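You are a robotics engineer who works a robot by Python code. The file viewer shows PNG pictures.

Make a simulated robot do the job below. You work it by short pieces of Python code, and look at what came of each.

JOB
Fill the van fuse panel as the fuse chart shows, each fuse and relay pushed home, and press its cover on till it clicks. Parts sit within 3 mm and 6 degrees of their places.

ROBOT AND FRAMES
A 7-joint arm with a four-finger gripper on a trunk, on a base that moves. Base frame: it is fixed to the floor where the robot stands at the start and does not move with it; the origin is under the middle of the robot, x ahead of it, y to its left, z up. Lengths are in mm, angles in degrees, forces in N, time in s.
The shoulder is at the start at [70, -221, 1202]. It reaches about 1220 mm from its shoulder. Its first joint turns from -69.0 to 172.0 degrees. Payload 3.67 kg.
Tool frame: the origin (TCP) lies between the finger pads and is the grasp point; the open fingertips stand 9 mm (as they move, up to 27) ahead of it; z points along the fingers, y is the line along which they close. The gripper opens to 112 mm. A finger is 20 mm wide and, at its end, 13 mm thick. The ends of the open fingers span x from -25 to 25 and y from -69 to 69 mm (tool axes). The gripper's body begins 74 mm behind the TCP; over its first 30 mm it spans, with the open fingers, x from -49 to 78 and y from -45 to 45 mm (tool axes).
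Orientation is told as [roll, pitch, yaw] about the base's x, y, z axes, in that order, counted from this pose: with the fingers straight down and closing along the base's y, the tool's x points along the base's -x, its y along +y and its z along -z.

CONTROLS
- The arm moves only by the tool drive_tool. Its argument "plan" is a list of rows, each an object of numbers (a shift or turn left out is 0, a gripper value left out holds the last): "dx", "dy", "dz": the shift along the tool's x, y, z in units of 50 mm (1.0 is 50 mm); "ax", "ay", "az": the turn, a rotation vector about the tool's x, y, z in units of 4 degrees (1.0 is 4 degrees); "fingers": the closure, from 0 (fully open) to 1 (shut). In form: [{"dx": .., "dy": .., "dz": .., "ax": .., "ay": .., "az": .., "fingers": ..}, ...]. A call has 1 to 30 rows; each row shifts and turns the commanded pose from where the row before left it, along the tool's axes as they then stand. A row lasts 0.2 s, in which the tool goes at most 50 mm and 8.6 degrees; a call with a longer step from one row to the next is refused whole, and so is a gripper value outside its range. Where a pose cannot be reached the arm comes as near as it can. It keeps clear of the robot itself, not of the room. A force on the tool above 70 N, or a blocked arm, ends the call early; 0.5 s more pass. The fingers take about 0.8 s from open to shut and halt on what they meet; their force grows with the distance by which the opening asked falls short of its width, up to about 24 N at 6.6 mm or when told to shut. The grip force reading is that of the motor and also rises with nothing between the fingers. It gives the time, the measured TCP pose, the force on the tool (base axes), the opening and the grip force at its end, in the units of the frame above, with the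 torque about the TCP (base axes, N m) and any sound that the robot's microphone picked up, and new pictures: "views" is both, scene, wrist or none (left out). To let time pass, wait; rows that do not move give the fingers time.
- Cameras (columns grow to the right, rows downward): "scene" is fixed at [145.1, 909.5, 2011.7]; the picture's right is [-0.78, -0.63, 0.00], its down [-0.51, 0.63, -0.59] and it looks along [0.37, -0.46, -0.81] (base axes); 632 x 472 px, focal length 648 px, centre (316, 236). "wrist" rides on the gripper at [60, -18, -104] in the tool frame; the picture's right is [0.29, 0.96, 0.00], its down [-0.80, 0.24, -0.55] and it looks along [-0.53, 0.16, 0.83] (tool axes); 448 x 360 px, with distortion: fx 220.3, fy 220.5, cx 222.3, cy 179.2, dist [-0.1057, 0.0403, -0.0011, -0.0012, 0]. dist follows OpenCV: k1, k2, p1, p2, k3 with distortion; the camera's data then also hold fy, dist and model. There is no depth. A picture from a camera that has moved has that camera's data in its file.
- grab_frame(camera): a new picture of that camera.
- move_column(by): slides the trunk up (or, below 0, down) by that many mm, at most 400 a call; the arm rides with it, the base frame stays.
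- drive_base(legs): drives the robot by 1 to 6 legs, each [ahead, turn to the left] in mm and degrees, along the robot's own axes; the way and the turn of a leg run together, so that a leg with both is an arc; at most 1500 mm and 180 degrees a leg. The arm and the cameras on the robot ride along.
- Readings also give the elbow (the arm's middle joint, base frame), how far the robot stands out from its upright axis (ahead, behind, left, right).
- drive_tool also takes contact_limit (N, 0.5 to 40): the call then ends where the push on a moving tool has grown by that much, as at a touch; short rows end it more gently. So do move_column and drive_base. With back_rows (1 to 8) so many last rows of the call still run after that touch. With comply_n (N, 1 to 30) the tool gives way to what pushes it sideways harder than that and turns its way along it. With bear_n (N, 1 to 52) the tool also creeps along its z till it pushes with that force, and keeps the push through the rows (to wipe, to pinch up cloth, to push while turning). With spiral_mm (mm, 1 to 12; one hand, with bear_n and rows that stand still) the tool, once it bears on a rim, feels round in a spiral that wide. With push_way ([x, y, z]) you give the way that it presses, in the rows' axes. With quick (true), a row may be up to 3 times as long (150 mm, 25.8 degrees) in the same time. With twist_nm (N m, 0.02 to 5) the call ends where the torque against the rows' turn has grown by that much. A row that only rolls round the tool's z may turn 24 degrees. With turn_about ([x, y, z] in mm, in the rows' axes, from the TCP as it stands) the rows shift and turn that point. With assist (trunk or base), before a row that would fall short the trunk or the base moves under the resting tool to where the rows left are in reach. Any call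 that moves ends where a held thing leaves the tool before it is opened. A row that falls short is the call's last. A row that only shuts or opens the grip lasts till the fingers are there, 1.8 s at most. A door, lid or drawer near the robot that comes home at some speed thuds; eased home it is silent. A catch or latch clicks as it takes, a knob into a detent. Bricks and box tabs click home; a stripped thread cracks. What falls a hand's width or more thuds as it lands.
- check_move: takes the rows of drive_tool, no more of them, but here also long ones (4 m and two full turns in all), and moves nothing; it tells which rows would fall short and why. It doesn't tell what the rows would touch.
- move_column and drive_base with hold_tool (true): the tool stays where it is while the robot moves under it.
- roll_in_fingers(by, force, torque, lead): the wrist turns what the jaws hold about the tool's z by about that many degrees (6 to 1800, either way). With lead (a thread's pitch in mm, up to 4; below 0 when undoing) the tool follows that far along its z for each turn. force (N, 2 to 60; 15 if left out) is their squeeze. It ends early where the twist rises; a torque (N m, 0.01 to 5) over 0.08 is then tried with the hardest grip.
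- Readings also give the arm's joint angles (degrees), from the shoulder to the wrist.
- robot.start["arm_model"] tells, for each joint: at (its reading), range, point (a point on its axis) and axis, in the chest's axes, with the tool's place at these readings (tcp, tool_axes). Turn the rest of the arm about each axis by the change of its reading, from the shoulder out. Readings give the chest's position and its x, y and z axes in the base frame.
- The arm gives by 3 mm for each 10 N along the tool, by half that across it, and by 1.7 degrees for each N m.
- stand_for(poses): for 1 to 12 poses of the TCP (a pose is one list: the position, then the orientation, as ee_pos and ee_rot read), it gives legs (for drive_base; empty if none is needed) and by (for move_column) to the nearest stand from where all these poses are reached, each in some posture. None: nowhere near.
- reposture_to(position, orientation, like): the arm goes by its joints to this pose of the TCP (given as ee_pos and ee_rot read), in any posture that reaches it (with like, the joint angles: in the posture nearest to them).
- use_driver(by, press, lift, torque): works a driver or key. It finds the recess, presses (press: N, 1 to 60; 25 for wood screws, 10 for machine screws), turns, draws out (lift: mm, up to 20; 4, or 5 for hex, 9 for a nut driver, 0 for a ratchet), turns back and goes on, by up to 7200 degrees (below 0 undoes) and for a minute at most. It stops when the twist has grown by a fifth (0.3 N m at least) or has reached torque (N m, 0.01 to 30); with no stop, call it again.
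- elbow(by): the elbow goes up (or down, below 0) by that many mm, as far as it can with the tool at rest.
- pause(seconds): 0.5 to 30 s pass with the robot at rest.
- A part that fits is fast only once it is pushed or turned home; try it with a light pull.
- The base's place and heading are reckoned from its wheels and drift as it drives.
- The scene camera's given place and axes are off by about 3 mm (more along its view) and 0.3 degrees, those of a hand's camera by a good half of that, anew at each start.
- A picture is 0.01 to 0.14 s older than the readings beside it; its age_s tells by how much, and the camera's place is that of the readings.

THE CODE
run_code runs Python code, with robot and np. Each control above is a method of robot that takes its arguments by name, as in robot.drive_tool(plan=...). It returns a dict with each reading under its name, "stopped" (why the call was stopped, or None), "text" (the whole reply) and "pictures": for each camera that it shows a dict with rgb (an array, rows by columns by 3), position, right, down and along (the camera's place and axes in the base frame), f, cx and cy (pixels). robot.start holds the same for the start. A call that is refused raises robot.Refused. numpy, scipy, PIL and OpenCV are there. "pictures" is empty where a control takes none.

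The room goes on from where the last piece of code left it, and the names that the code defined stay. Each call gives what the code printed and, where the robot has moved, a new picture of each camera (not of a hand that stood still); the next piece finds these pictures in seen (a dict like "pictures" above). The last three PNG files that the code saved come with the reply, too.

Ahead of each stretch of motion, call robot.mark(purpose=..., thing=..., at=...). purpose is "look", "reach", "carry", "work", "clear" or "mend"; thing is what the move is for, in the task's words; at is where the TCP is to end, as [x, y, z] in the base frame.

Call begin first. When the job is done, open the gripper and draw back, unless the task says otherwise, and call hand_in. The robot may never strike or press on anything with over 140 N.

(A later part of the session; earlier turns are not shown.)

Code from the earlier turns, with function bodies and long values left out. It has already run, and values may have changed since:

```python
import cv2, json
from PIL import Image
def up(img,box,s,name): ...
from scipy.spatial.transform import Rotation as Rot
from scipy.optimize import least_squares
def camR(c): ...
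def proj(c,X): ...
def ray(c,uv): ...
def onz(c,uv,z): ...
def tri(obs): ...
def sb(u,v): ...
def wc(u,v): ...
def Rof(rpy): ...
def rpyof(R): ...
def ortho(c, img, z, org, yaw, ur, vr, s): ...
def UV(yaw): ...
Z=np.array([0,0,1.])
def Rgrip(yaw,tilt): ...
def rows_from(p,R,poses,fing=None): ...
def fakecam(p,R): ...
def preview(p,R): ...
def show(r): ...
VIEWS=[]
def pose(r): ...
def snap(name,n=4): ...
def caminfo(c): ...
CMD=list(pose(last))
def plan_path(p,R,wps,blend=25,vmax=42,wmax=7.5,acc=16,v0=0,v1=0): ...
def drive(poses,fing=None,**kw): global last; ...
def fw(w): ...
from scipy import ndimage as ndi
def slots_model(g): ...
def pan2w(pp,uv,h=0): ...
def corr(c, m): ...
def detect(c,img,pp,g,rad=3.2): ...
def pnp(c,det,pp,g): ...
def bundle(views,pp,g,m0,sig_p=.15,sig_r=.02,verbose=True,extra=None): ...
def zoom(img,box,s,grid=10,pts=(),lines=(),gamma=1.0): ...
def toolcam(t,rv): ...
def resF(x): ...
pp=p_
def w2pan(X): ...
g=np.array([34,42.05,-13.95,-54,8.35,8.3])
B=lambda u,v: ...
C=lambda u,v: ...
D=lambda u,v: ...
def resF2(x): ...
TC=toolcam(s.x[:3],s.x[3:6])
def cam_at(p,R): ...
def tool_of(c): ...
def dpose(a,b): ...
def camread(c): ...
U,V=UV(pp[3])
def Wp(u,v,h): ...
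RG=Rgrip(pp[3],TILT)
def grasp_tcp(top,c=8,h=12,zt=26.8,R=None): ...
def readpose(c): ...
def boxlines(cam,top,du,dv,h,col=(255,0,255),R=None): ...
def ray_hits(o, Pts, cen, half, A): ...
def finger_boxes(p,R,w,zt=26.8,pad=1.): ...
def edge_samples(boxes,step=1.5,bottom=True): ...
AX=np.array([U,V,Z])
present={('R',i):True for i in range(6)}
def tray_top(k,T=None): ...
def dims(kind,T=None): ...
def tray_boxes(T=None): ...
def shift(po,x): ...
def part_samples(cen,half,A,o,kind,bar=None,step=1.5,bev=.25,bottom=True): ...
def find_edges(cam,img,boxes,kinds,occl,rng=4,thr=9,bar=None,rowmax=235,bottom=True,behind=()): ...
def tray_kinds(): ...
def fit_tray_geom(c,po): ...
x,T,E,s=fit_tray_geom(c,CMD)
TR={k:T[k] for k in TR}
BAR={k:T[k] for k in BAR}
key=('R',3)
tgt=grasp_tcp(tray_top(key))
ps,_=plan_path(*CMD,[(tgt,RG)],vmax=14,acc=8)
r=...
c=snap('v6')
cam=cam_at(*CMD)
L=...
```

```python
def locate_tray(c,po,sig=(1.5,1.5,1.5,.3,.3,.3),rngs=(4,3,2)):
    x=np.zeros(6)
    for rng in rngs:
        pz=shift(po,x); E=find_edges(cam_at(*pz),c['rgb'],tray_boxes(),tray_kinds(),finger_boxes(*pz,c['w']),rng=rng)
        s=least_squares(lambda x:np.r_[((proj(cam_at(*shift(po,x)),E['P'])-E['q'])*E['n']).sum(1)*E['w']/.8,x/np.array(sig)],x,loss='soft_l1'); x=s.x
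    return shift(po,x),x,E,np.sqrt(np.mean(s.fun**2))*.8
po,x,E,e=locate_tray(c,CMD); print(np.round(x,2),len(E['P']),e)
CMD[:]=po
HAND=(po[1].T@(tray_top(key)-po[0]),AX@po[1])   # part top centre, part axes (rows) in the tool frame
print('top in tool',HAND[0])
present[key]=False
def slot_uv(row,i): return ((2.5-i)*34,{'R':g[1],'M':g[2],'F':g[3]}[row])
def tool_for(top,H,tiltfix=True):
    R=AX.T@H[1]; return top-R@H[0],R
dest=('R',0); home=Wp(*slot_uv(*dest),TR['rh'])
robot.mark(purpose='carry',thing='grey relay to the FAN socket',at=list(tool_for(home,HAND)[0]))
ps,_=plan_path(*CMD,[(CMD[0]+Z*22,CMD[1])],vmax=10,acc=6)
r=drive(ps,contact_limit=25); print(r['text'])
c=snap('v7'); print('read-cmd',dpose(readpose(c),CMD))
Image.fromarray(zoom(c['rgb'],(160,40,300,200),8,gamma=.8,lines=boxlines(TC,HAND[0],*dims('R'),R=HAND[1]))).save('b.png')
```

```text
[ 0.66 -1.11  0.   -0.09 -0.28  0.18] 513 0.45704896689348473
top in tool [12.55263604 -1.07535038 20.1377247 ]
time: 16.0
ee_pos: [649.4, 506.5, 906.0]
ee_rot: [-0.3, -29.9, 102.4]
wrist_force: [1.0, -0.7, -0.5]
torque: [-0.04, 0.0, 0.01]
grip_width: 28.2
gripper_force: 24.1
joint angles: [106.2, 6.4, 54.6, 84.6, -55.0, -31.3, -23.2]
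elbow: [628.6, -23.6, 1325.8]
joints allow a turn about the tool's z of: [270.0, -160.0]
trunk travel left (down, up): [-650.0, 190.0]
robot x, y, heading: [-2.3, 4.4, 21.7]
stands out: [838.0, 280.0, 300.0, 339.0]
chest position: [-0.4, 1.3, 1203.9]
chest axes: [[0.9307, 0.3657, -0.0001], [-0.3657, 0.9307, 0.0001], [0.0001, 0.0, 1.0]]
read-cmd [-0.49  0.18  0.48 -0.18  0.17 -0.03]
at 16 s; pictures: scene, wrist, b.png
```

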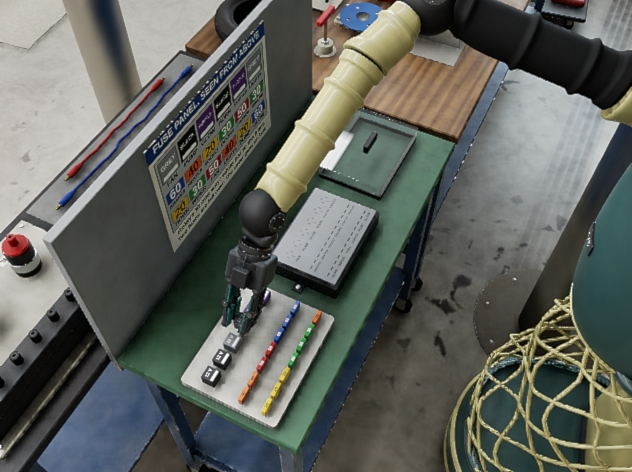

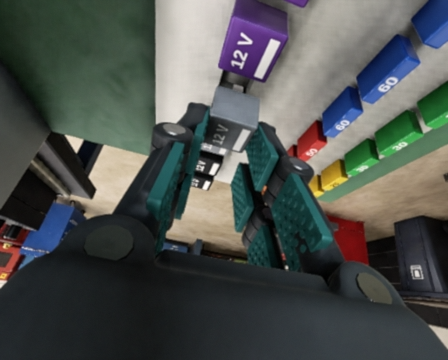

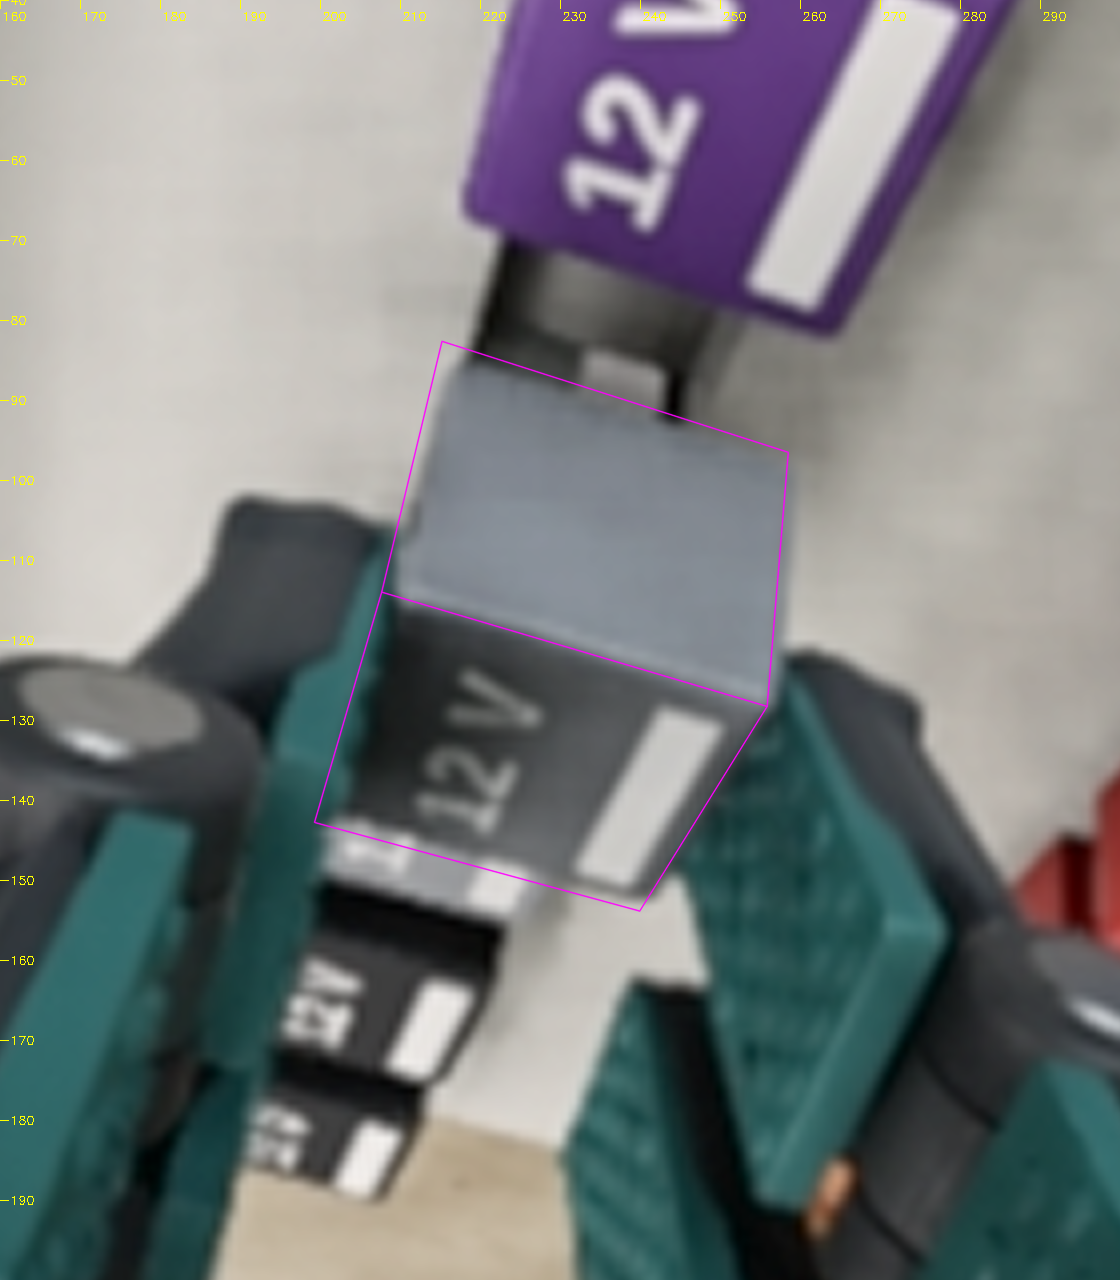

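```python
HAND=(np.array([HAND[0][0],0,HAND[0][2]]),HAND[1])
hov=tool_for(home+Z*20,HAND)
up_=CMD[0].copy(); up_[2]=hov[0][2]+8
ps,_=plan_path(*CMD,[(up_,CMD[1]),(hov[0]+Z*8+U*15,hov[1]),hov],blend=[14,15])
r=drive(ps); show(r)
c=snap('v8'); print('read-cmd',dpose(readpose(c),CMD))
def locate_panel(c,po,sig=(1.5,1.5,1.5,.25,.25,.25),occl=()):
    sl=slots_model(g); X=pan2w(pp,sl[:,:2]); best=None
    # coarse search for the slots' shift
    cam=cam_at(*po); G=cv2.GaussianBlur(c['rgb'].mean(2).astype(np.float32),(0,0),1.); D=cv2.GaussianBlur(G,(0,0),5)-G
    def visible(cam,X):
        rel=(X-cam['position'])@camR(cam).T; ok=(rel[:,2]>30)&(np.hypot(rel[:,0],rel[:,1])<1.6*rel[:,2]); q=proj(cam,X)
        ok&=(q[:,0]>5)&(q[:,0]<442)&(q[:,1]>5)&(q[:,1]<235)
        for cen,half,A in occl: ok&=~ray_hits(cam['position'],X,cen,half,A)
        return ok
    ok=visible(cam,X)
    for du in np.arange(-3,3.1,.5):
        for dv in np.arange(-3,3.1,.5):
            q=proj(cam,X[ok]-U*du-V*dv); sc=ndi.map_coordinates(D,[q[:,1],q[:,0]],order=1).sum()
            if best is None or sc>best[0]: best=(sc,du,dv)
    x=np.array([best[1],best[2],0,0,0,0.])
    for it in range(3):
        det=detect(cam_at(*shift(po,x)),c['rgb'],pp,g); det={k:v for k,v in det.items() if ok[k]}
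        ks=list(det); uv=np.array([det[k] for k in ks])
        if len(ks)==0: return po,np.zeros(6),det,9,np.ones(6)
        s=least_squares(lambda x:np.r_[(proj(cam_at(*shift(po,x)),X[ks])-uv).ravel()/.25,x/np.array(sig)],x,loss='soft_l1'); x=s.x
    return shift(po,x),x,det,np.sqrt(np.mean(s.fun[:-6]**2))*.25,np.sqrt(np.diag(np.linalg.inv(s.jac.T@s.jac)))
def held_box(po,H,kind,ext=0):
    d=dims(kind)+np.array([0,0,ext]); A=H[1]@po[1].T; return (po[0]+po[1]@H[0]-A[2]*d[2]/2,d/2,A)
occ=finger_boxes(*CMD,c['w'],pad=3)+[held_box(CMD,HAND,'R',12)]
po,x,det,e,sd=locate_panel(c,CMD,occl=occ); print(np.round(x,2),len(det),e,np.round(sd,2))
Image.fromarray(zoom(c['rgb'],(100,0,448,250),4,grid=20,pts=det.values())).save('a.png')
Image.fromarray(zoom(c['rgb'],(180,40,290,170),10,gamma=.8,lines=boxlines(TC,HAND[0],*dims('R'),R=HAND[1]))).save('b.png')
```

```text
{'stopped': None, 'time': 18.1, 'ee_pos': [684.9, 321.0, 934.9], 'ee_rot': [-0.2, -29.9, 102.4], 'wrist_force': [0.6, 0.2, -0.4], 'torque': [0.04, 0.0, -0.04], 'grip_width': 28.2, 'gripper_force': 24.0}
read-cmd [ 0.43 -0.21  1.12 -0.08  0.19 -0.  ]
[ 0.19  0.36  1.73 -0.09 -0.03  0.04] 14 0.13551554257188095 [0.25 0.16 0.29 0.15 0.17 0.08]
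at 18 s; pictures: scene, wrist, a.png, b.png
```

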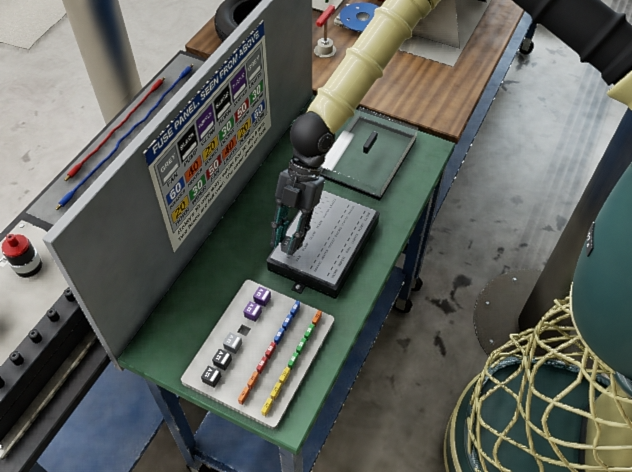

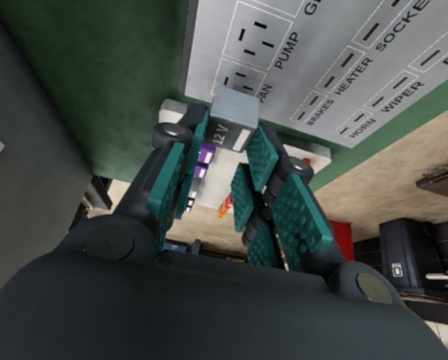

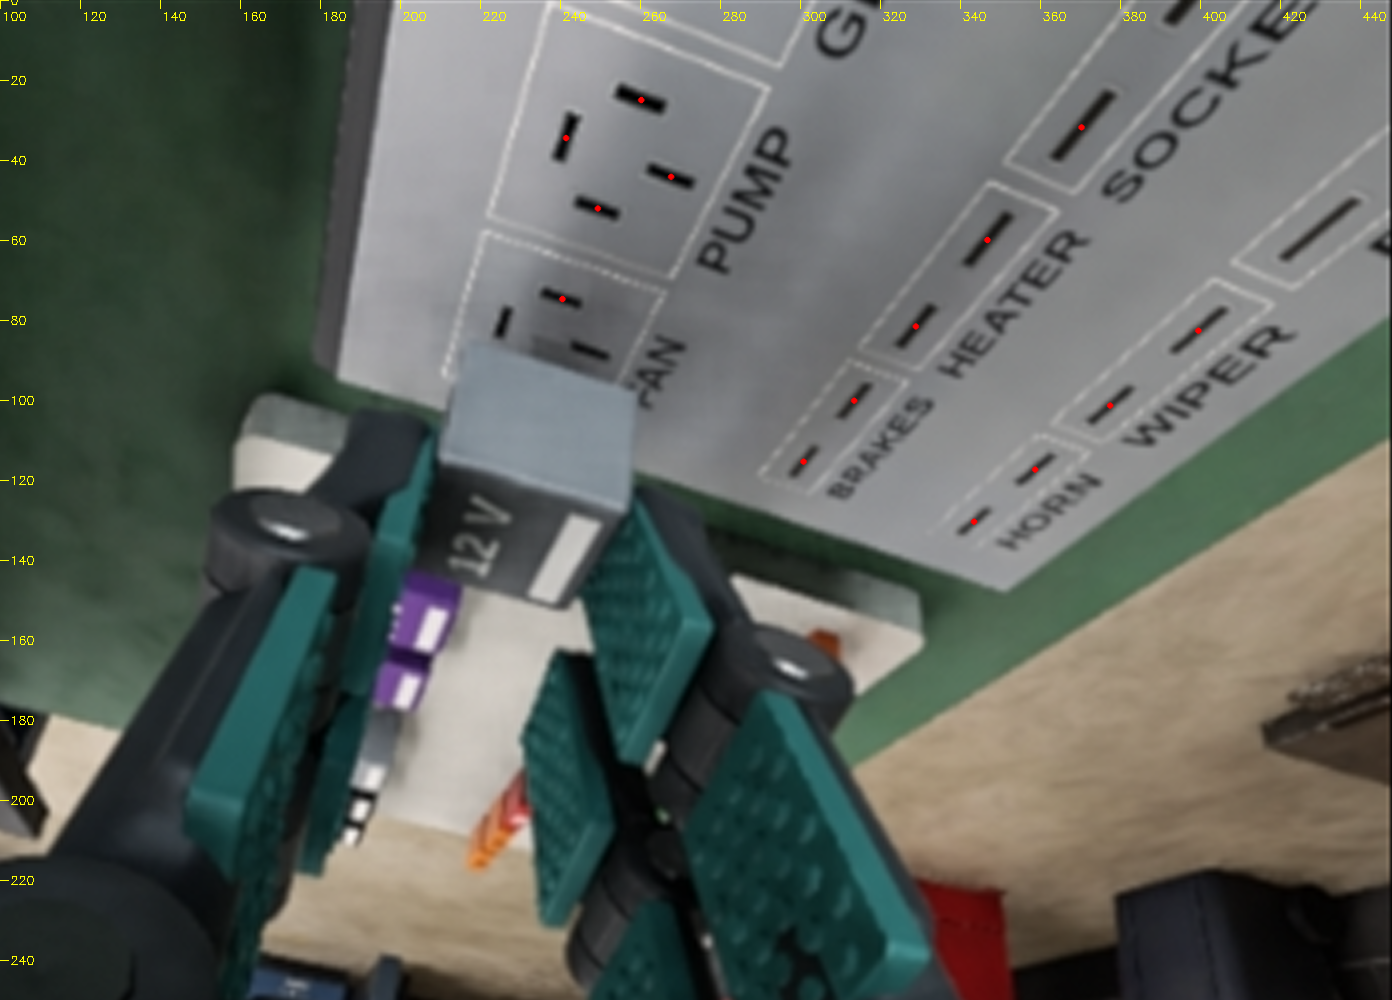

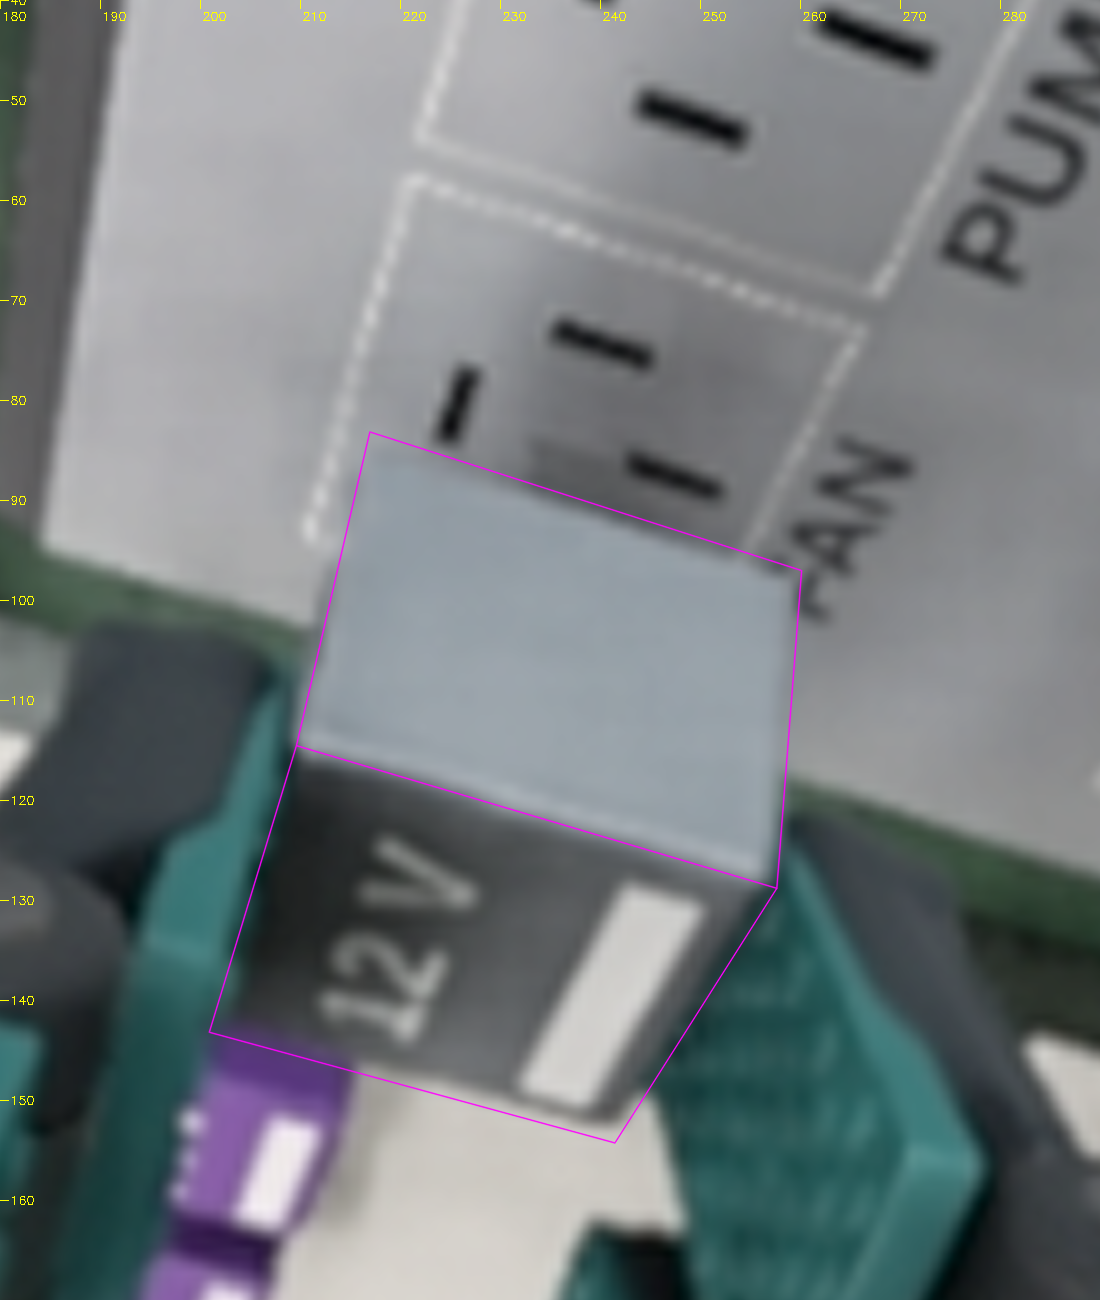

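```python
def on_part_plane(uv,H,axis,val):
    d=ray(TC,uv); o=H[1]@(TC['position']-H[0]); d=d@H[1].T; t=(val-o[axis])/d[:,axis]; return o+d*t[:,None]
print('pin tip',on_part_plane([(232.6,83.3),(243.2,86.2)],HAND,0,-8.7))
def fit_inhand(c,H,kind,sig=(1,.8,.4,1,1,1),onlybar=False,rngs=(4,3,2),occl=None):
    x=np.zeros(6)
    def Hx(x): return H[0]+H[1].T@x[:3],(Rot.from_rotvec(np.radians(H[1].T@x[3:])).as_matrix()@H[1].T).T
    I=(np.zeros(3),np.eye(3))
    for rng in rngs:
        E=find_edges(TC,c['rgb'],[held_box(I,Hx(x),kind)],[kind],[],rng=rng)
        k=E['bar'] if onlybar else np.ones(len(E['P']),bool)
        def res(x):
            cen,hf,A=held_box(I,Hx(x),kind); return np.r_[(((proj(TC,cen+E['loc']@A)-E['q'])*E['n']).sum(1)*E['w']/.6)[k],x/np.array(sig)]
        s=least_squares(res,x,loss='soft_l1'); x=s.x
    return Hx(x),x,E,np.sqrt(np.mean(s.fun**2))*.6
for cc in VIEWS[-3:]:
    H2,xh,E,e=fit_inhand(cc,HAND,'R',onlybar=True); print(cc['name'],np.round(xh,2),e)
```

```text
pin tip [[ -8.7          3.73637127 -36.04159972]
 [ -8.7         -3.44787929 -36.54316685]]
v6 [ 0.64 -0.01 -0.06 -0.5  -0.54  0.19] 0.23728123103051246
v7 [ 0.48 -0.02 -0.12 -0.52 -1.48  0.35] 0.2750077698546022
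v8 [ 0.45 -0.02 -0.12 -0.49 -1.6   0.38] 0.27459341563280787
at 18 s; pictures: none, as the robot has not moved
```

```python
CMD[:]=po
HAND=(HAND[0]+HAND[1][0]*.2,HAND[1])
RH=25.2
home=Wp(*slot_uv(*dest),RH); hp=tool_for(home,HAND)
robot.mark(purpose='work',thing='push the grey relay home in the FAN socket',at=list(hp[0]))
ps=[(hp[0]+Z*h,hp[1]) for h in(18,15,13,11,9,7,5,3,1.5,0,0)]
r=drive(ps,contact_limit=6); print(r['text'])
c=snap('v9'); rp=readpose(c); print('read-home',dpose(rp,hp))
occ=finger_boxes(*rp,c['w'],pad=3)+[held_box(rp,HAND,'R',3)]
po,x,det,e,sd=locate_panel(c,rp,occl=occ); print(np.round(x,2),len(det),e,np.round(sd,2)); print('vis-home',dpose(po,hp))
print(np.round(fit_inhand(c,HAND,'R',onlybar=True)[1],2))
Image.fromarray(zoom(c['rgb'],(180,40,290,170),10,gamma=.8,lines=boxlines(TC,HAND[0],*dims('R'),R=HAND[1]))).save('b.png')
```

```text
time: 20.2
ee_pos: [684.5, 321.1, 919.7]
ee_rot: [-0.2, -29.9, 102.4]
wrist_force: [-0.9, 0.3, -1.9]
torque: [-0.01, 0.02, 0.03]
grip_width: 28.2
gripper_force: 24.0
joint angles: [111.5, 25.4, 50.4, 101.4, -58.3, -30.1, -28.0]
elbow: [646.9, -199.1, 1359.5]
joints allow a turn about the tool's z of: [290.0, -150.0]
trunk travel left (down, up): [-650.0, 190.0]
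robot x, y, heading: [-2.3, 4.5, 21.7]
stands out: [804.0, 280.0, 300.0, 512.0]
chest position: [1.1, 0.2, 1200.9]
chest axes: [[0.9307, 0.3658, -0.0002], [-0.3658, 0.9307, 0.0003], [0.0003, -0.0002, 1.0]]
stopped in row 8: the force on the tool changed by as much as was asked; the commanded pose now lies on the row's line, as far along as the tool got
read-home [ 0.91 -0.52  5.76 -0.07  0.2  -0.  ]
[-1.04  0.65  0.22 -0.11 -0.04 -0.08] 13 0.21303924136527863 [0.23 0.13 0.32 0.16 0.16 0.09]
vis-home [-0.13  0.13  5.98 -0.18  0.17 -0.08]
[ 0.29 -0.04 -0.14 -0.5  -1.54  0.39]
at 20 s; pictures: scene, wrist, b.png
```

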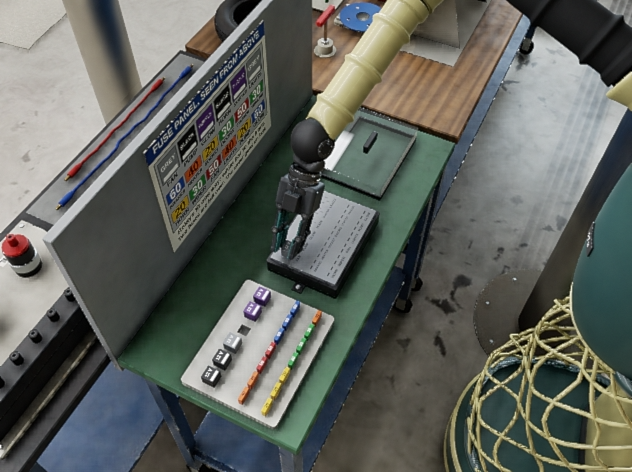

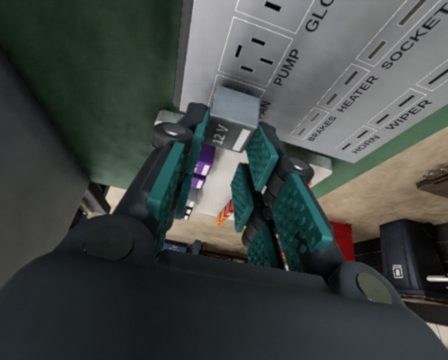

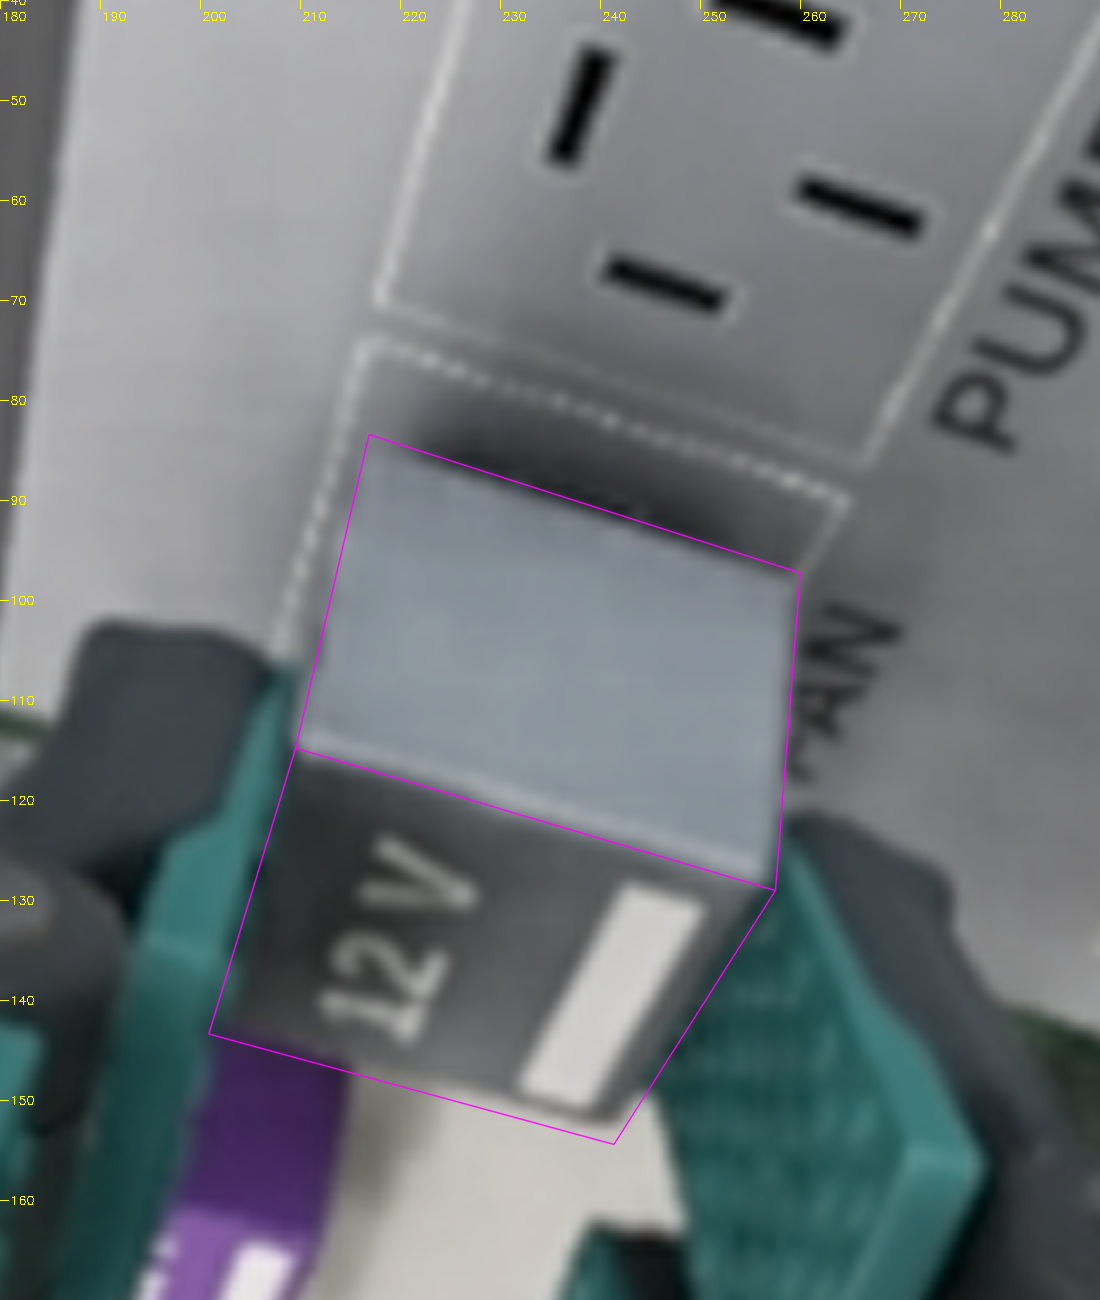

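```python
CMD[:]=po
def press_pts(hp,hs): return [(hp[0]+Z*h+U*.25*max(0,min(-h+2,9)),hp[1]) for h in hs]
r=drive(press_pts(hp,(4,2,0,-2,-4,-5.5,-5.5,-5.5)),contact_limit=30); print(r['text'])
def look_panel(name,kind,hp,extra=()):
    c=snap(name); rp=readpose(c)
    occ=finger_boxes(*rp,c['w'],pad=3)+[held_box(rp,HAND,kind,3)]+list(extra)
    po,x,det,e,sd=locate_panel(c,rp,occl=occ); print('read-home',dpose(rp,hp),'vis-home',dpose(po,hp),len(det),round(e,2))
    return c,po
c,po=look_panel('v10','R',hp)
print(np.round(fit_inhand(c,HAND,'R',onlybar=True)[1],2))
Image.fromarray(zoom(c['rgb'],(180,40,290,170),10,gamma=.8,lines=boxlines(TC,HAND[0],*dims('R'),R=HAND[1]))).save('b.png')
```

```text
time: 22.0
ee_pos: [685.0, 320.2, 917.3]
ee_rot: [-0.4, -29.7, 102.5]
wrist_force: [0.5, -3.6, 16.5]
mean force: [0.13, -4.05, 16.57]
torque: [-0.22, -0.03, 0.05]
grip_width: 28.2
gripper_force: 24.0
joint angles: [111.6, 24.9, 49.9, 101.3, -58.5, -29.7, -27.8]
elbow: [644.9, -194.2, 1354.4]
joints allow a turn about the tool's z of: [300.0, -150.0]
trunk travel left (down, up): [-650.0, 190.0]
robot x, y, heading: [-2.3, 4.5, 21.6]
stands out: [803.0, 280.0, 300.0, 509.0]
chest position: [-0.2, -0.4, 1202.6]
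chest axes: [[0.9308, 0.3656, 0.0009], [-0.3656, 0.9308, 0.0005], [-0.0006, -0.0008, 1.0]]
read-home [ 0.75  0.44  3.53 -0.35 -0.08 -0.05] vis-home [ 0.35 -0.21  3.81 -0.46 -0.11 -0.15] 13 0.24
[ 0.3  -0.04 -0.15 -0.52 -1.66  0.4 ]
at 22 s; pictures: scene, wrist, b.png
```

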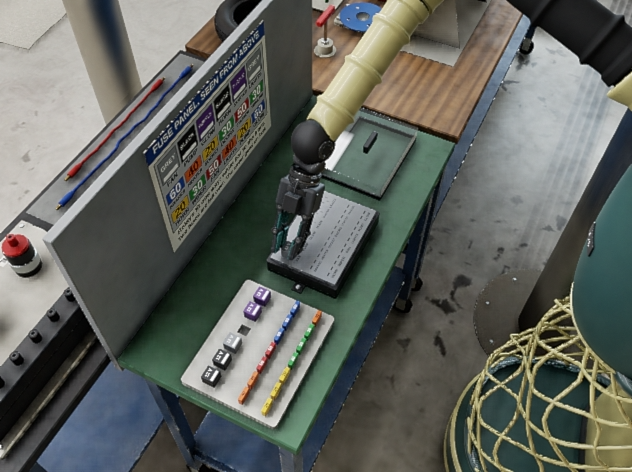

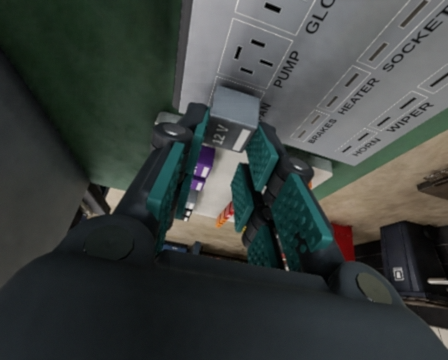

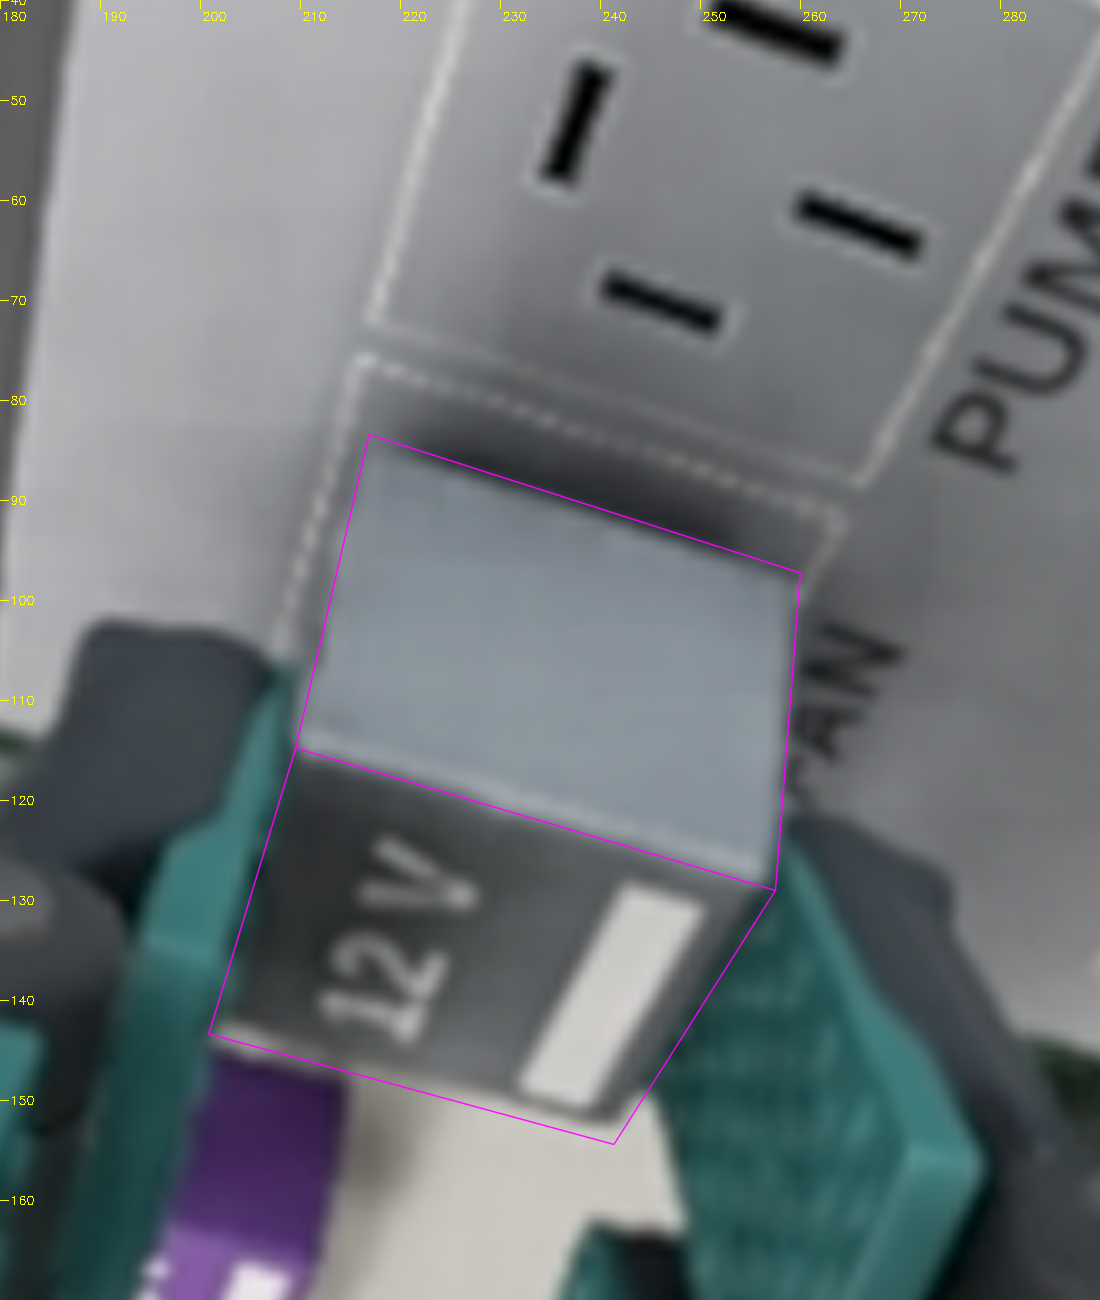

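```python
p0=CMD[0].copy()
r=drive([(p0-Z*h-U*min(h*.25,1.),hp[1]) for h in(2,4,6,7.5,7.5,7.5)],contact_limit=16); print(r['text'])
c,po=look_panel('v11','R',hp)
print(np.round(fit_inhand(c,HAND,'R',onlybar=True)[1],2))
Image.fromarray(zoom(c['rgb'],(180,40,290,170),10,gamma=.8,lines=boxlines(TC,HAND[0],*dims('R'),R=HAND[1]))).save('b.png')
```

```text
time: 23.4
ee_pos: [683.6, 319.0, 913.2]
ee_rot: [-0.4, -30.1, 102.5]
wrist_force: [0.8, -3.3, 24.4]
mean force: [1.0, -3.79, 25.75]
torque: [-0.08, 0.01, 0.04]
grip_width: 28.2
gripper_force: 24.2
joint angles: [111.1, 25.1, 49.9, 101.1, -58.4, -29.4, -28.2]
elbow: [643.4, -195.3, 1354.9]
joints allow a turn about the tool's z of: [300.0, -150.0]
trunk travel left (down, up): [-650.0, 190.0]
robot x, y, heading: [-2.3, 4.5, 21.6]
stands out: [803.0, 280.0, 300.0, 510.0]
chest position: [-0.7, -0.8, 1201.4]
chest axes: [[0.9308, 0.3656, 0.0015], [-0.3656, 0.9308, 0.0006], [-0.0012, -0.0011, 1.0]]
heard: snap
read-home [-0.18 -0.59 -0.04 -0.27  0.32 -0.03] vis-home [-0.45 -0.08  0.39 -0.55  0.39 -0.25] 11 0.73
[ 0.34 -0.05 -0.13 -0.49 -1.54  0.41]
at 23 s; pictures: scene, wrist, b.png
```

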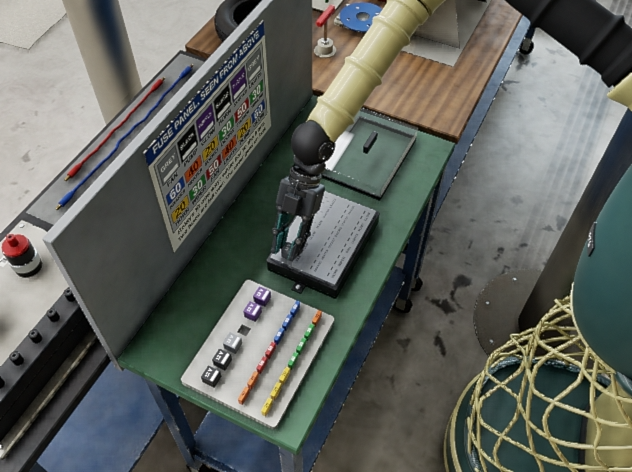

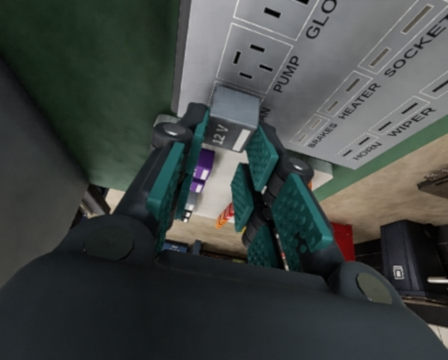

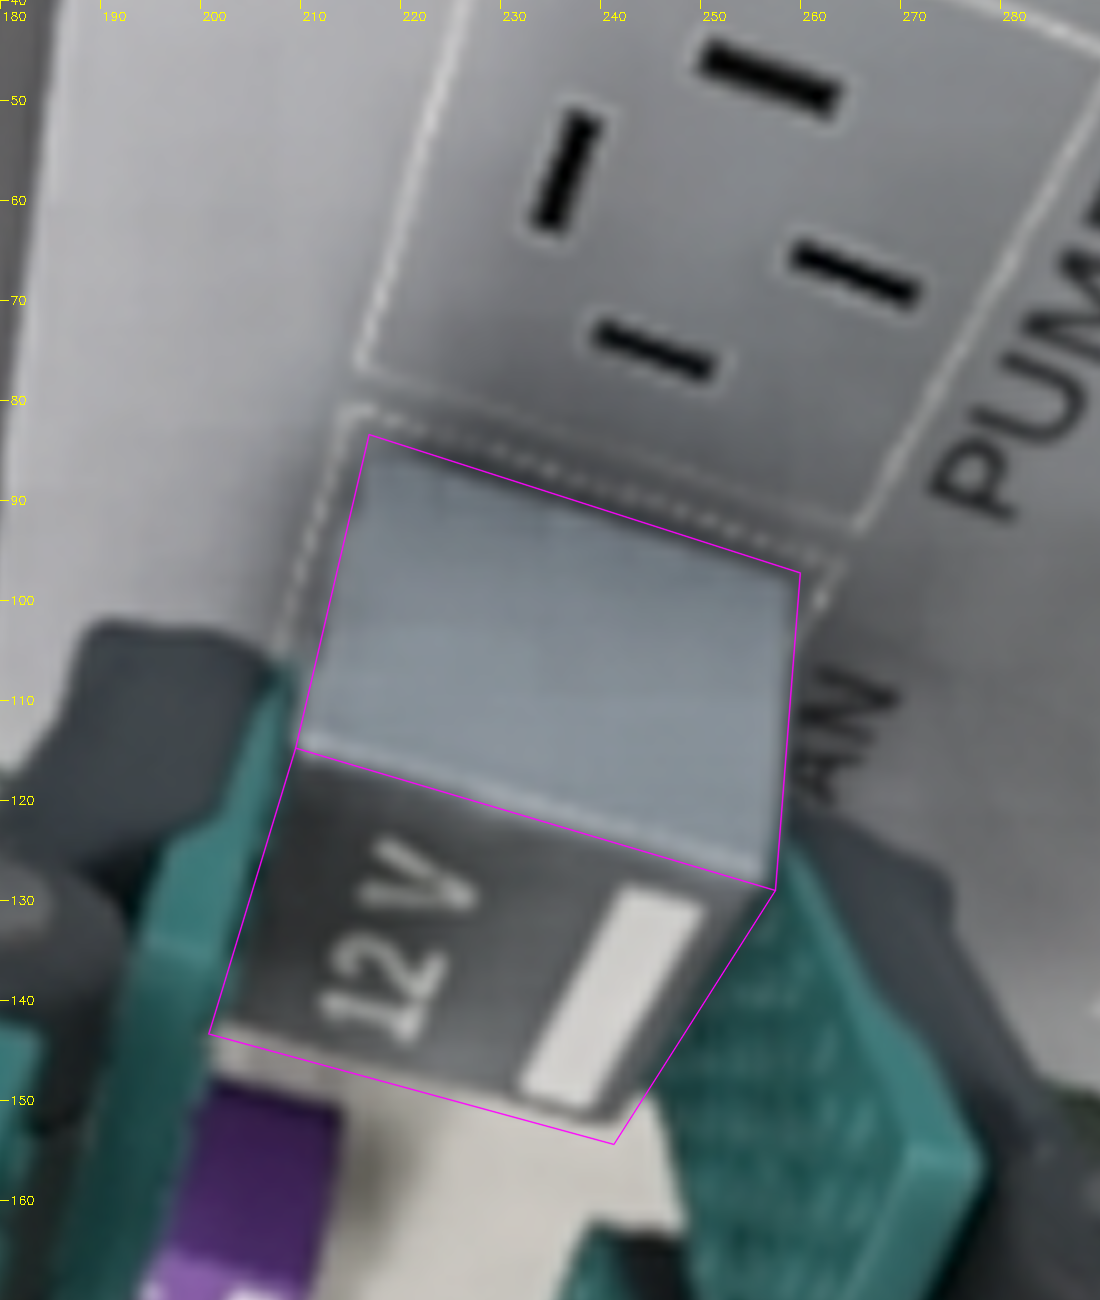

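```python
robot.mark(purpose='work',thing='light pull on the grey relay',at=list(hp[0]+Z*1))
r=drive([(hp[0]+Z*h,hp[1]) for h in(-6,0,3,3,3)]); print(r['text'])
c,po=look_panel('v12','R',hp)
Image.fromarray(zoom(c['rgb'],(180,40,290,170),10,gamma=.8,lines=boxlines(TC,HAND[0],*dims('R'),R=HAND[1]))).save('b.png')
```

```text
time: 24.5
ee_pos: [683.9, 319.5, 913.5]
ee_rot: [0.1, -29.5, 102.2]
wrist_force: [0.9, -2.7, -12.0]
mean force: [1.38, -2.0, -11.41]
torque: [-0.11, -0.03, -0.02]
grip_width: 28.2
gripper_force: 23.8
joint angles: [111.5, 24.8, 49.8, 101.2, -57.9, -30.0, -28.2]
elbow: [644.9, -192.2, 1355.6]
joints allow a turn about the tool's z of: [290.0, -150.0]
trunk travel left (down, up): [-650.0, 190.0]
robot x, y, heading: [-2.3, 4.5, 21.6]
stands out: [806.0, 280.0, 300.0, 508.0]
chest position: [1.9, 0.3, 1201.2]
chest axes: [[0.9307, 0.3657, -0.001], [-0.3657, 0.9307, 0.0004], [0.0011, 0.0, 1.0]]
read-home [ 0.41 -0.17 -0.05  0.16 -0.25 -0.06] vis-home [ 0.35  0.32  0.33 -0.02 -0.36 -0.15] 10 0.33
at 25 s; pictures: scene, wrist, b.png
```

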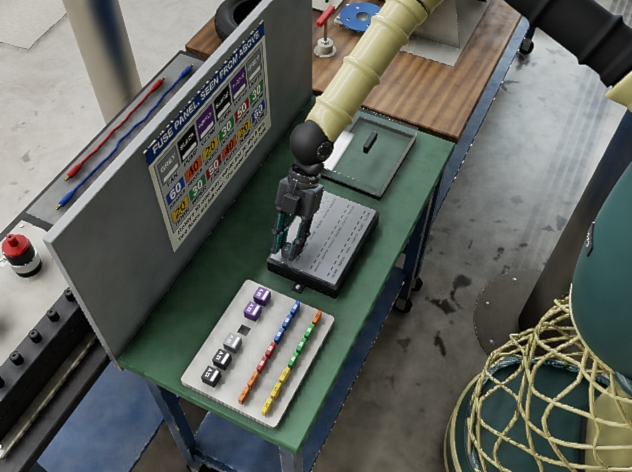

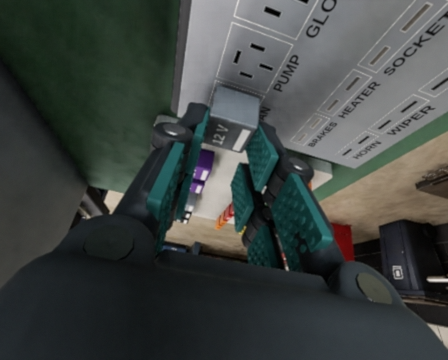

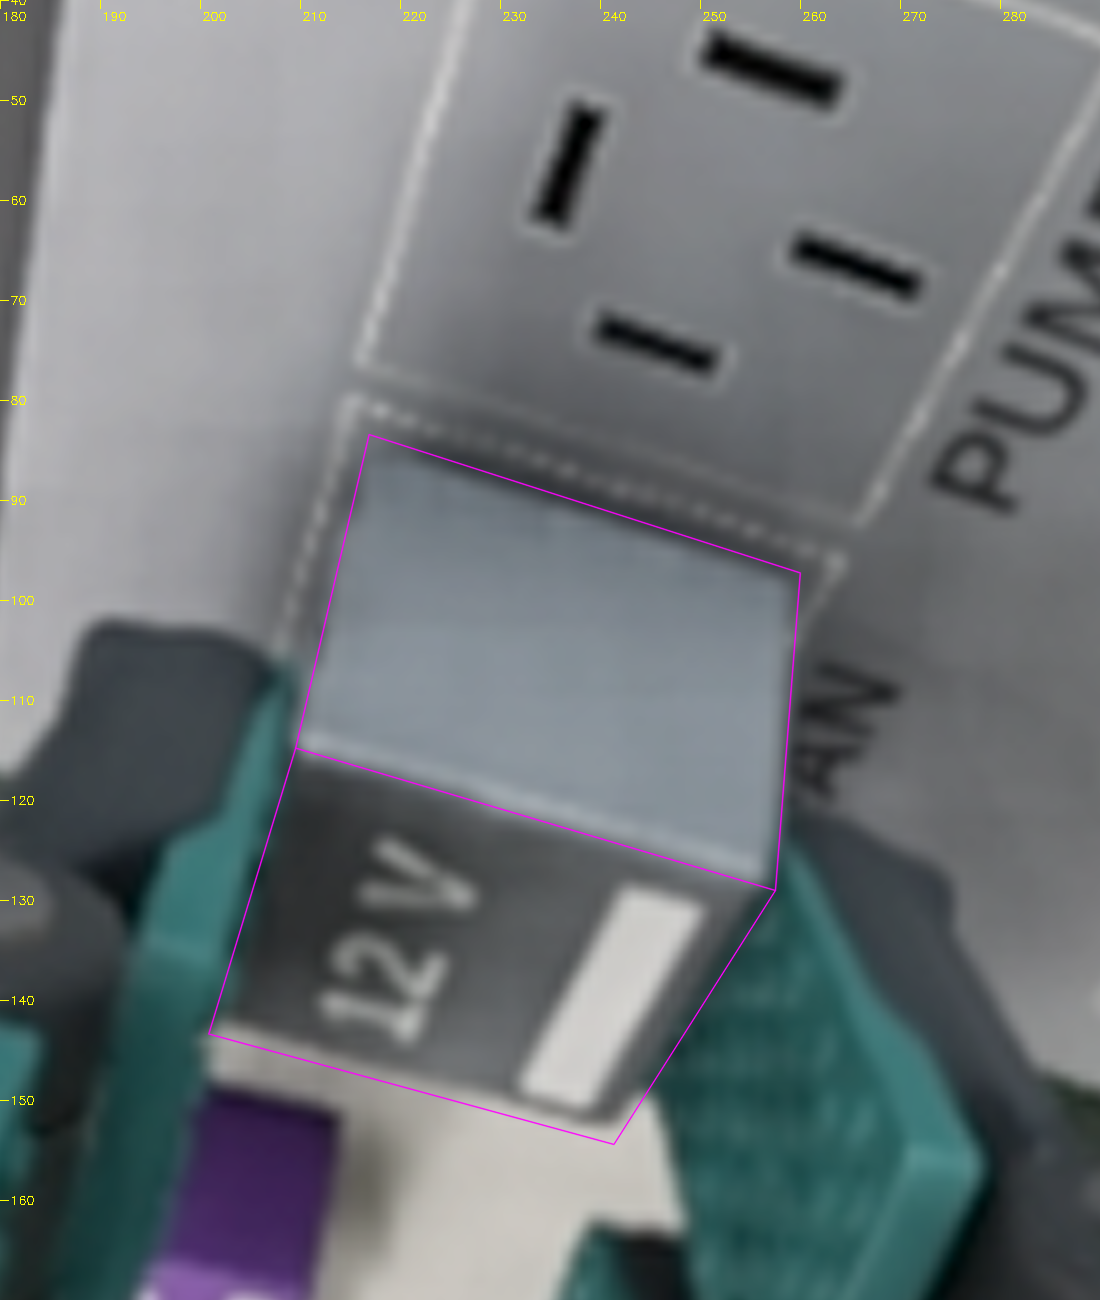

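```python
CMD[0]=CMD[0]+Z*1.9
placed={('R',0):'R'}
OPEN={'R':40,'M':20,'F':20}
HH={'R':25.4,'M':21.3,'F':21.3}
def placed_boxes():
    return [(Wp(*slot_uv(*k),HH[k[0]]/2),np.array([*dims(k[0])[:2],HH[k[0]]])/2+1.5,AX) for k in placed]
def release_and_reach(key,name,hp,w_open,hover=24,clear=26):
    tgt=grasp_tcp(tray_top(key))
    robot.mark(purpose='clear',thing='the part just seated',at=list(hp[0]+Z*clear))
    drive([hp,hp],fing=[None,fw(w_open)]); 
    robot.mark(purpose='reach',thing=name,at=list(tgt))
    p1=hp[0]+Z*clear; p2=tgt-U*25; p2[2]=p1[2]-4
    ps,pk=plan_path(*CMD,[(p1,hp[1]),(p2,RG),(tgt+Z*hover,RG)],blend=[9,22])
    r=drive(ps,fing=[fw(OPEN[key[0]]) if k>1.15 else None for k in pk]); show(r)
    c=snap('tray %s%d'%key); rp=readpose(c)
    po,x,E,e=locate_tray(c,CMD); print('read-cmd',dpose(rp,CMD),'vis-cmd',np.round(x,2),len(E['P']),round(e,2))
    cam=cam_at(*po); L=[]
    for k in present:
        if present[k] and (tray_top(k)-cam['position'])@cam['along']>45: L+=boxlines(cam,tray_top(k),*dims(k[0]),col=(255,255,0) if k==key else (255,0,255))
    Image.fromarray(zoom(c['rgb'],(60,0,448,230),3,grid=20,lines=L)).save('a.png')
    return po,x,E,e
key=('R',1)
po,x,E,e=release_and_reach(key,'black relay',hp,40)
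```

```text
{'stopped': None, 'time': 27.7, 'ee_pos': [634.7, 585.7, 908.5], 'ee_rot': [0.0, -30.3, 101.9], 'wrist_force': [-0.5, 1.0, 0.1], 'torque': [0.01, -0.02, 0.02], 'grip_width': 40.0, 'gripper_force': 0.0}
read-cmd [ 0.39  0.1   0.23  0.03  0.26 -0.22] vis-cmd [ 0.39 -0.31 -0.89  0.15  0.31 -0.24] 481 0.27
at 28 s; pictures: scene, wrist, a.png
```

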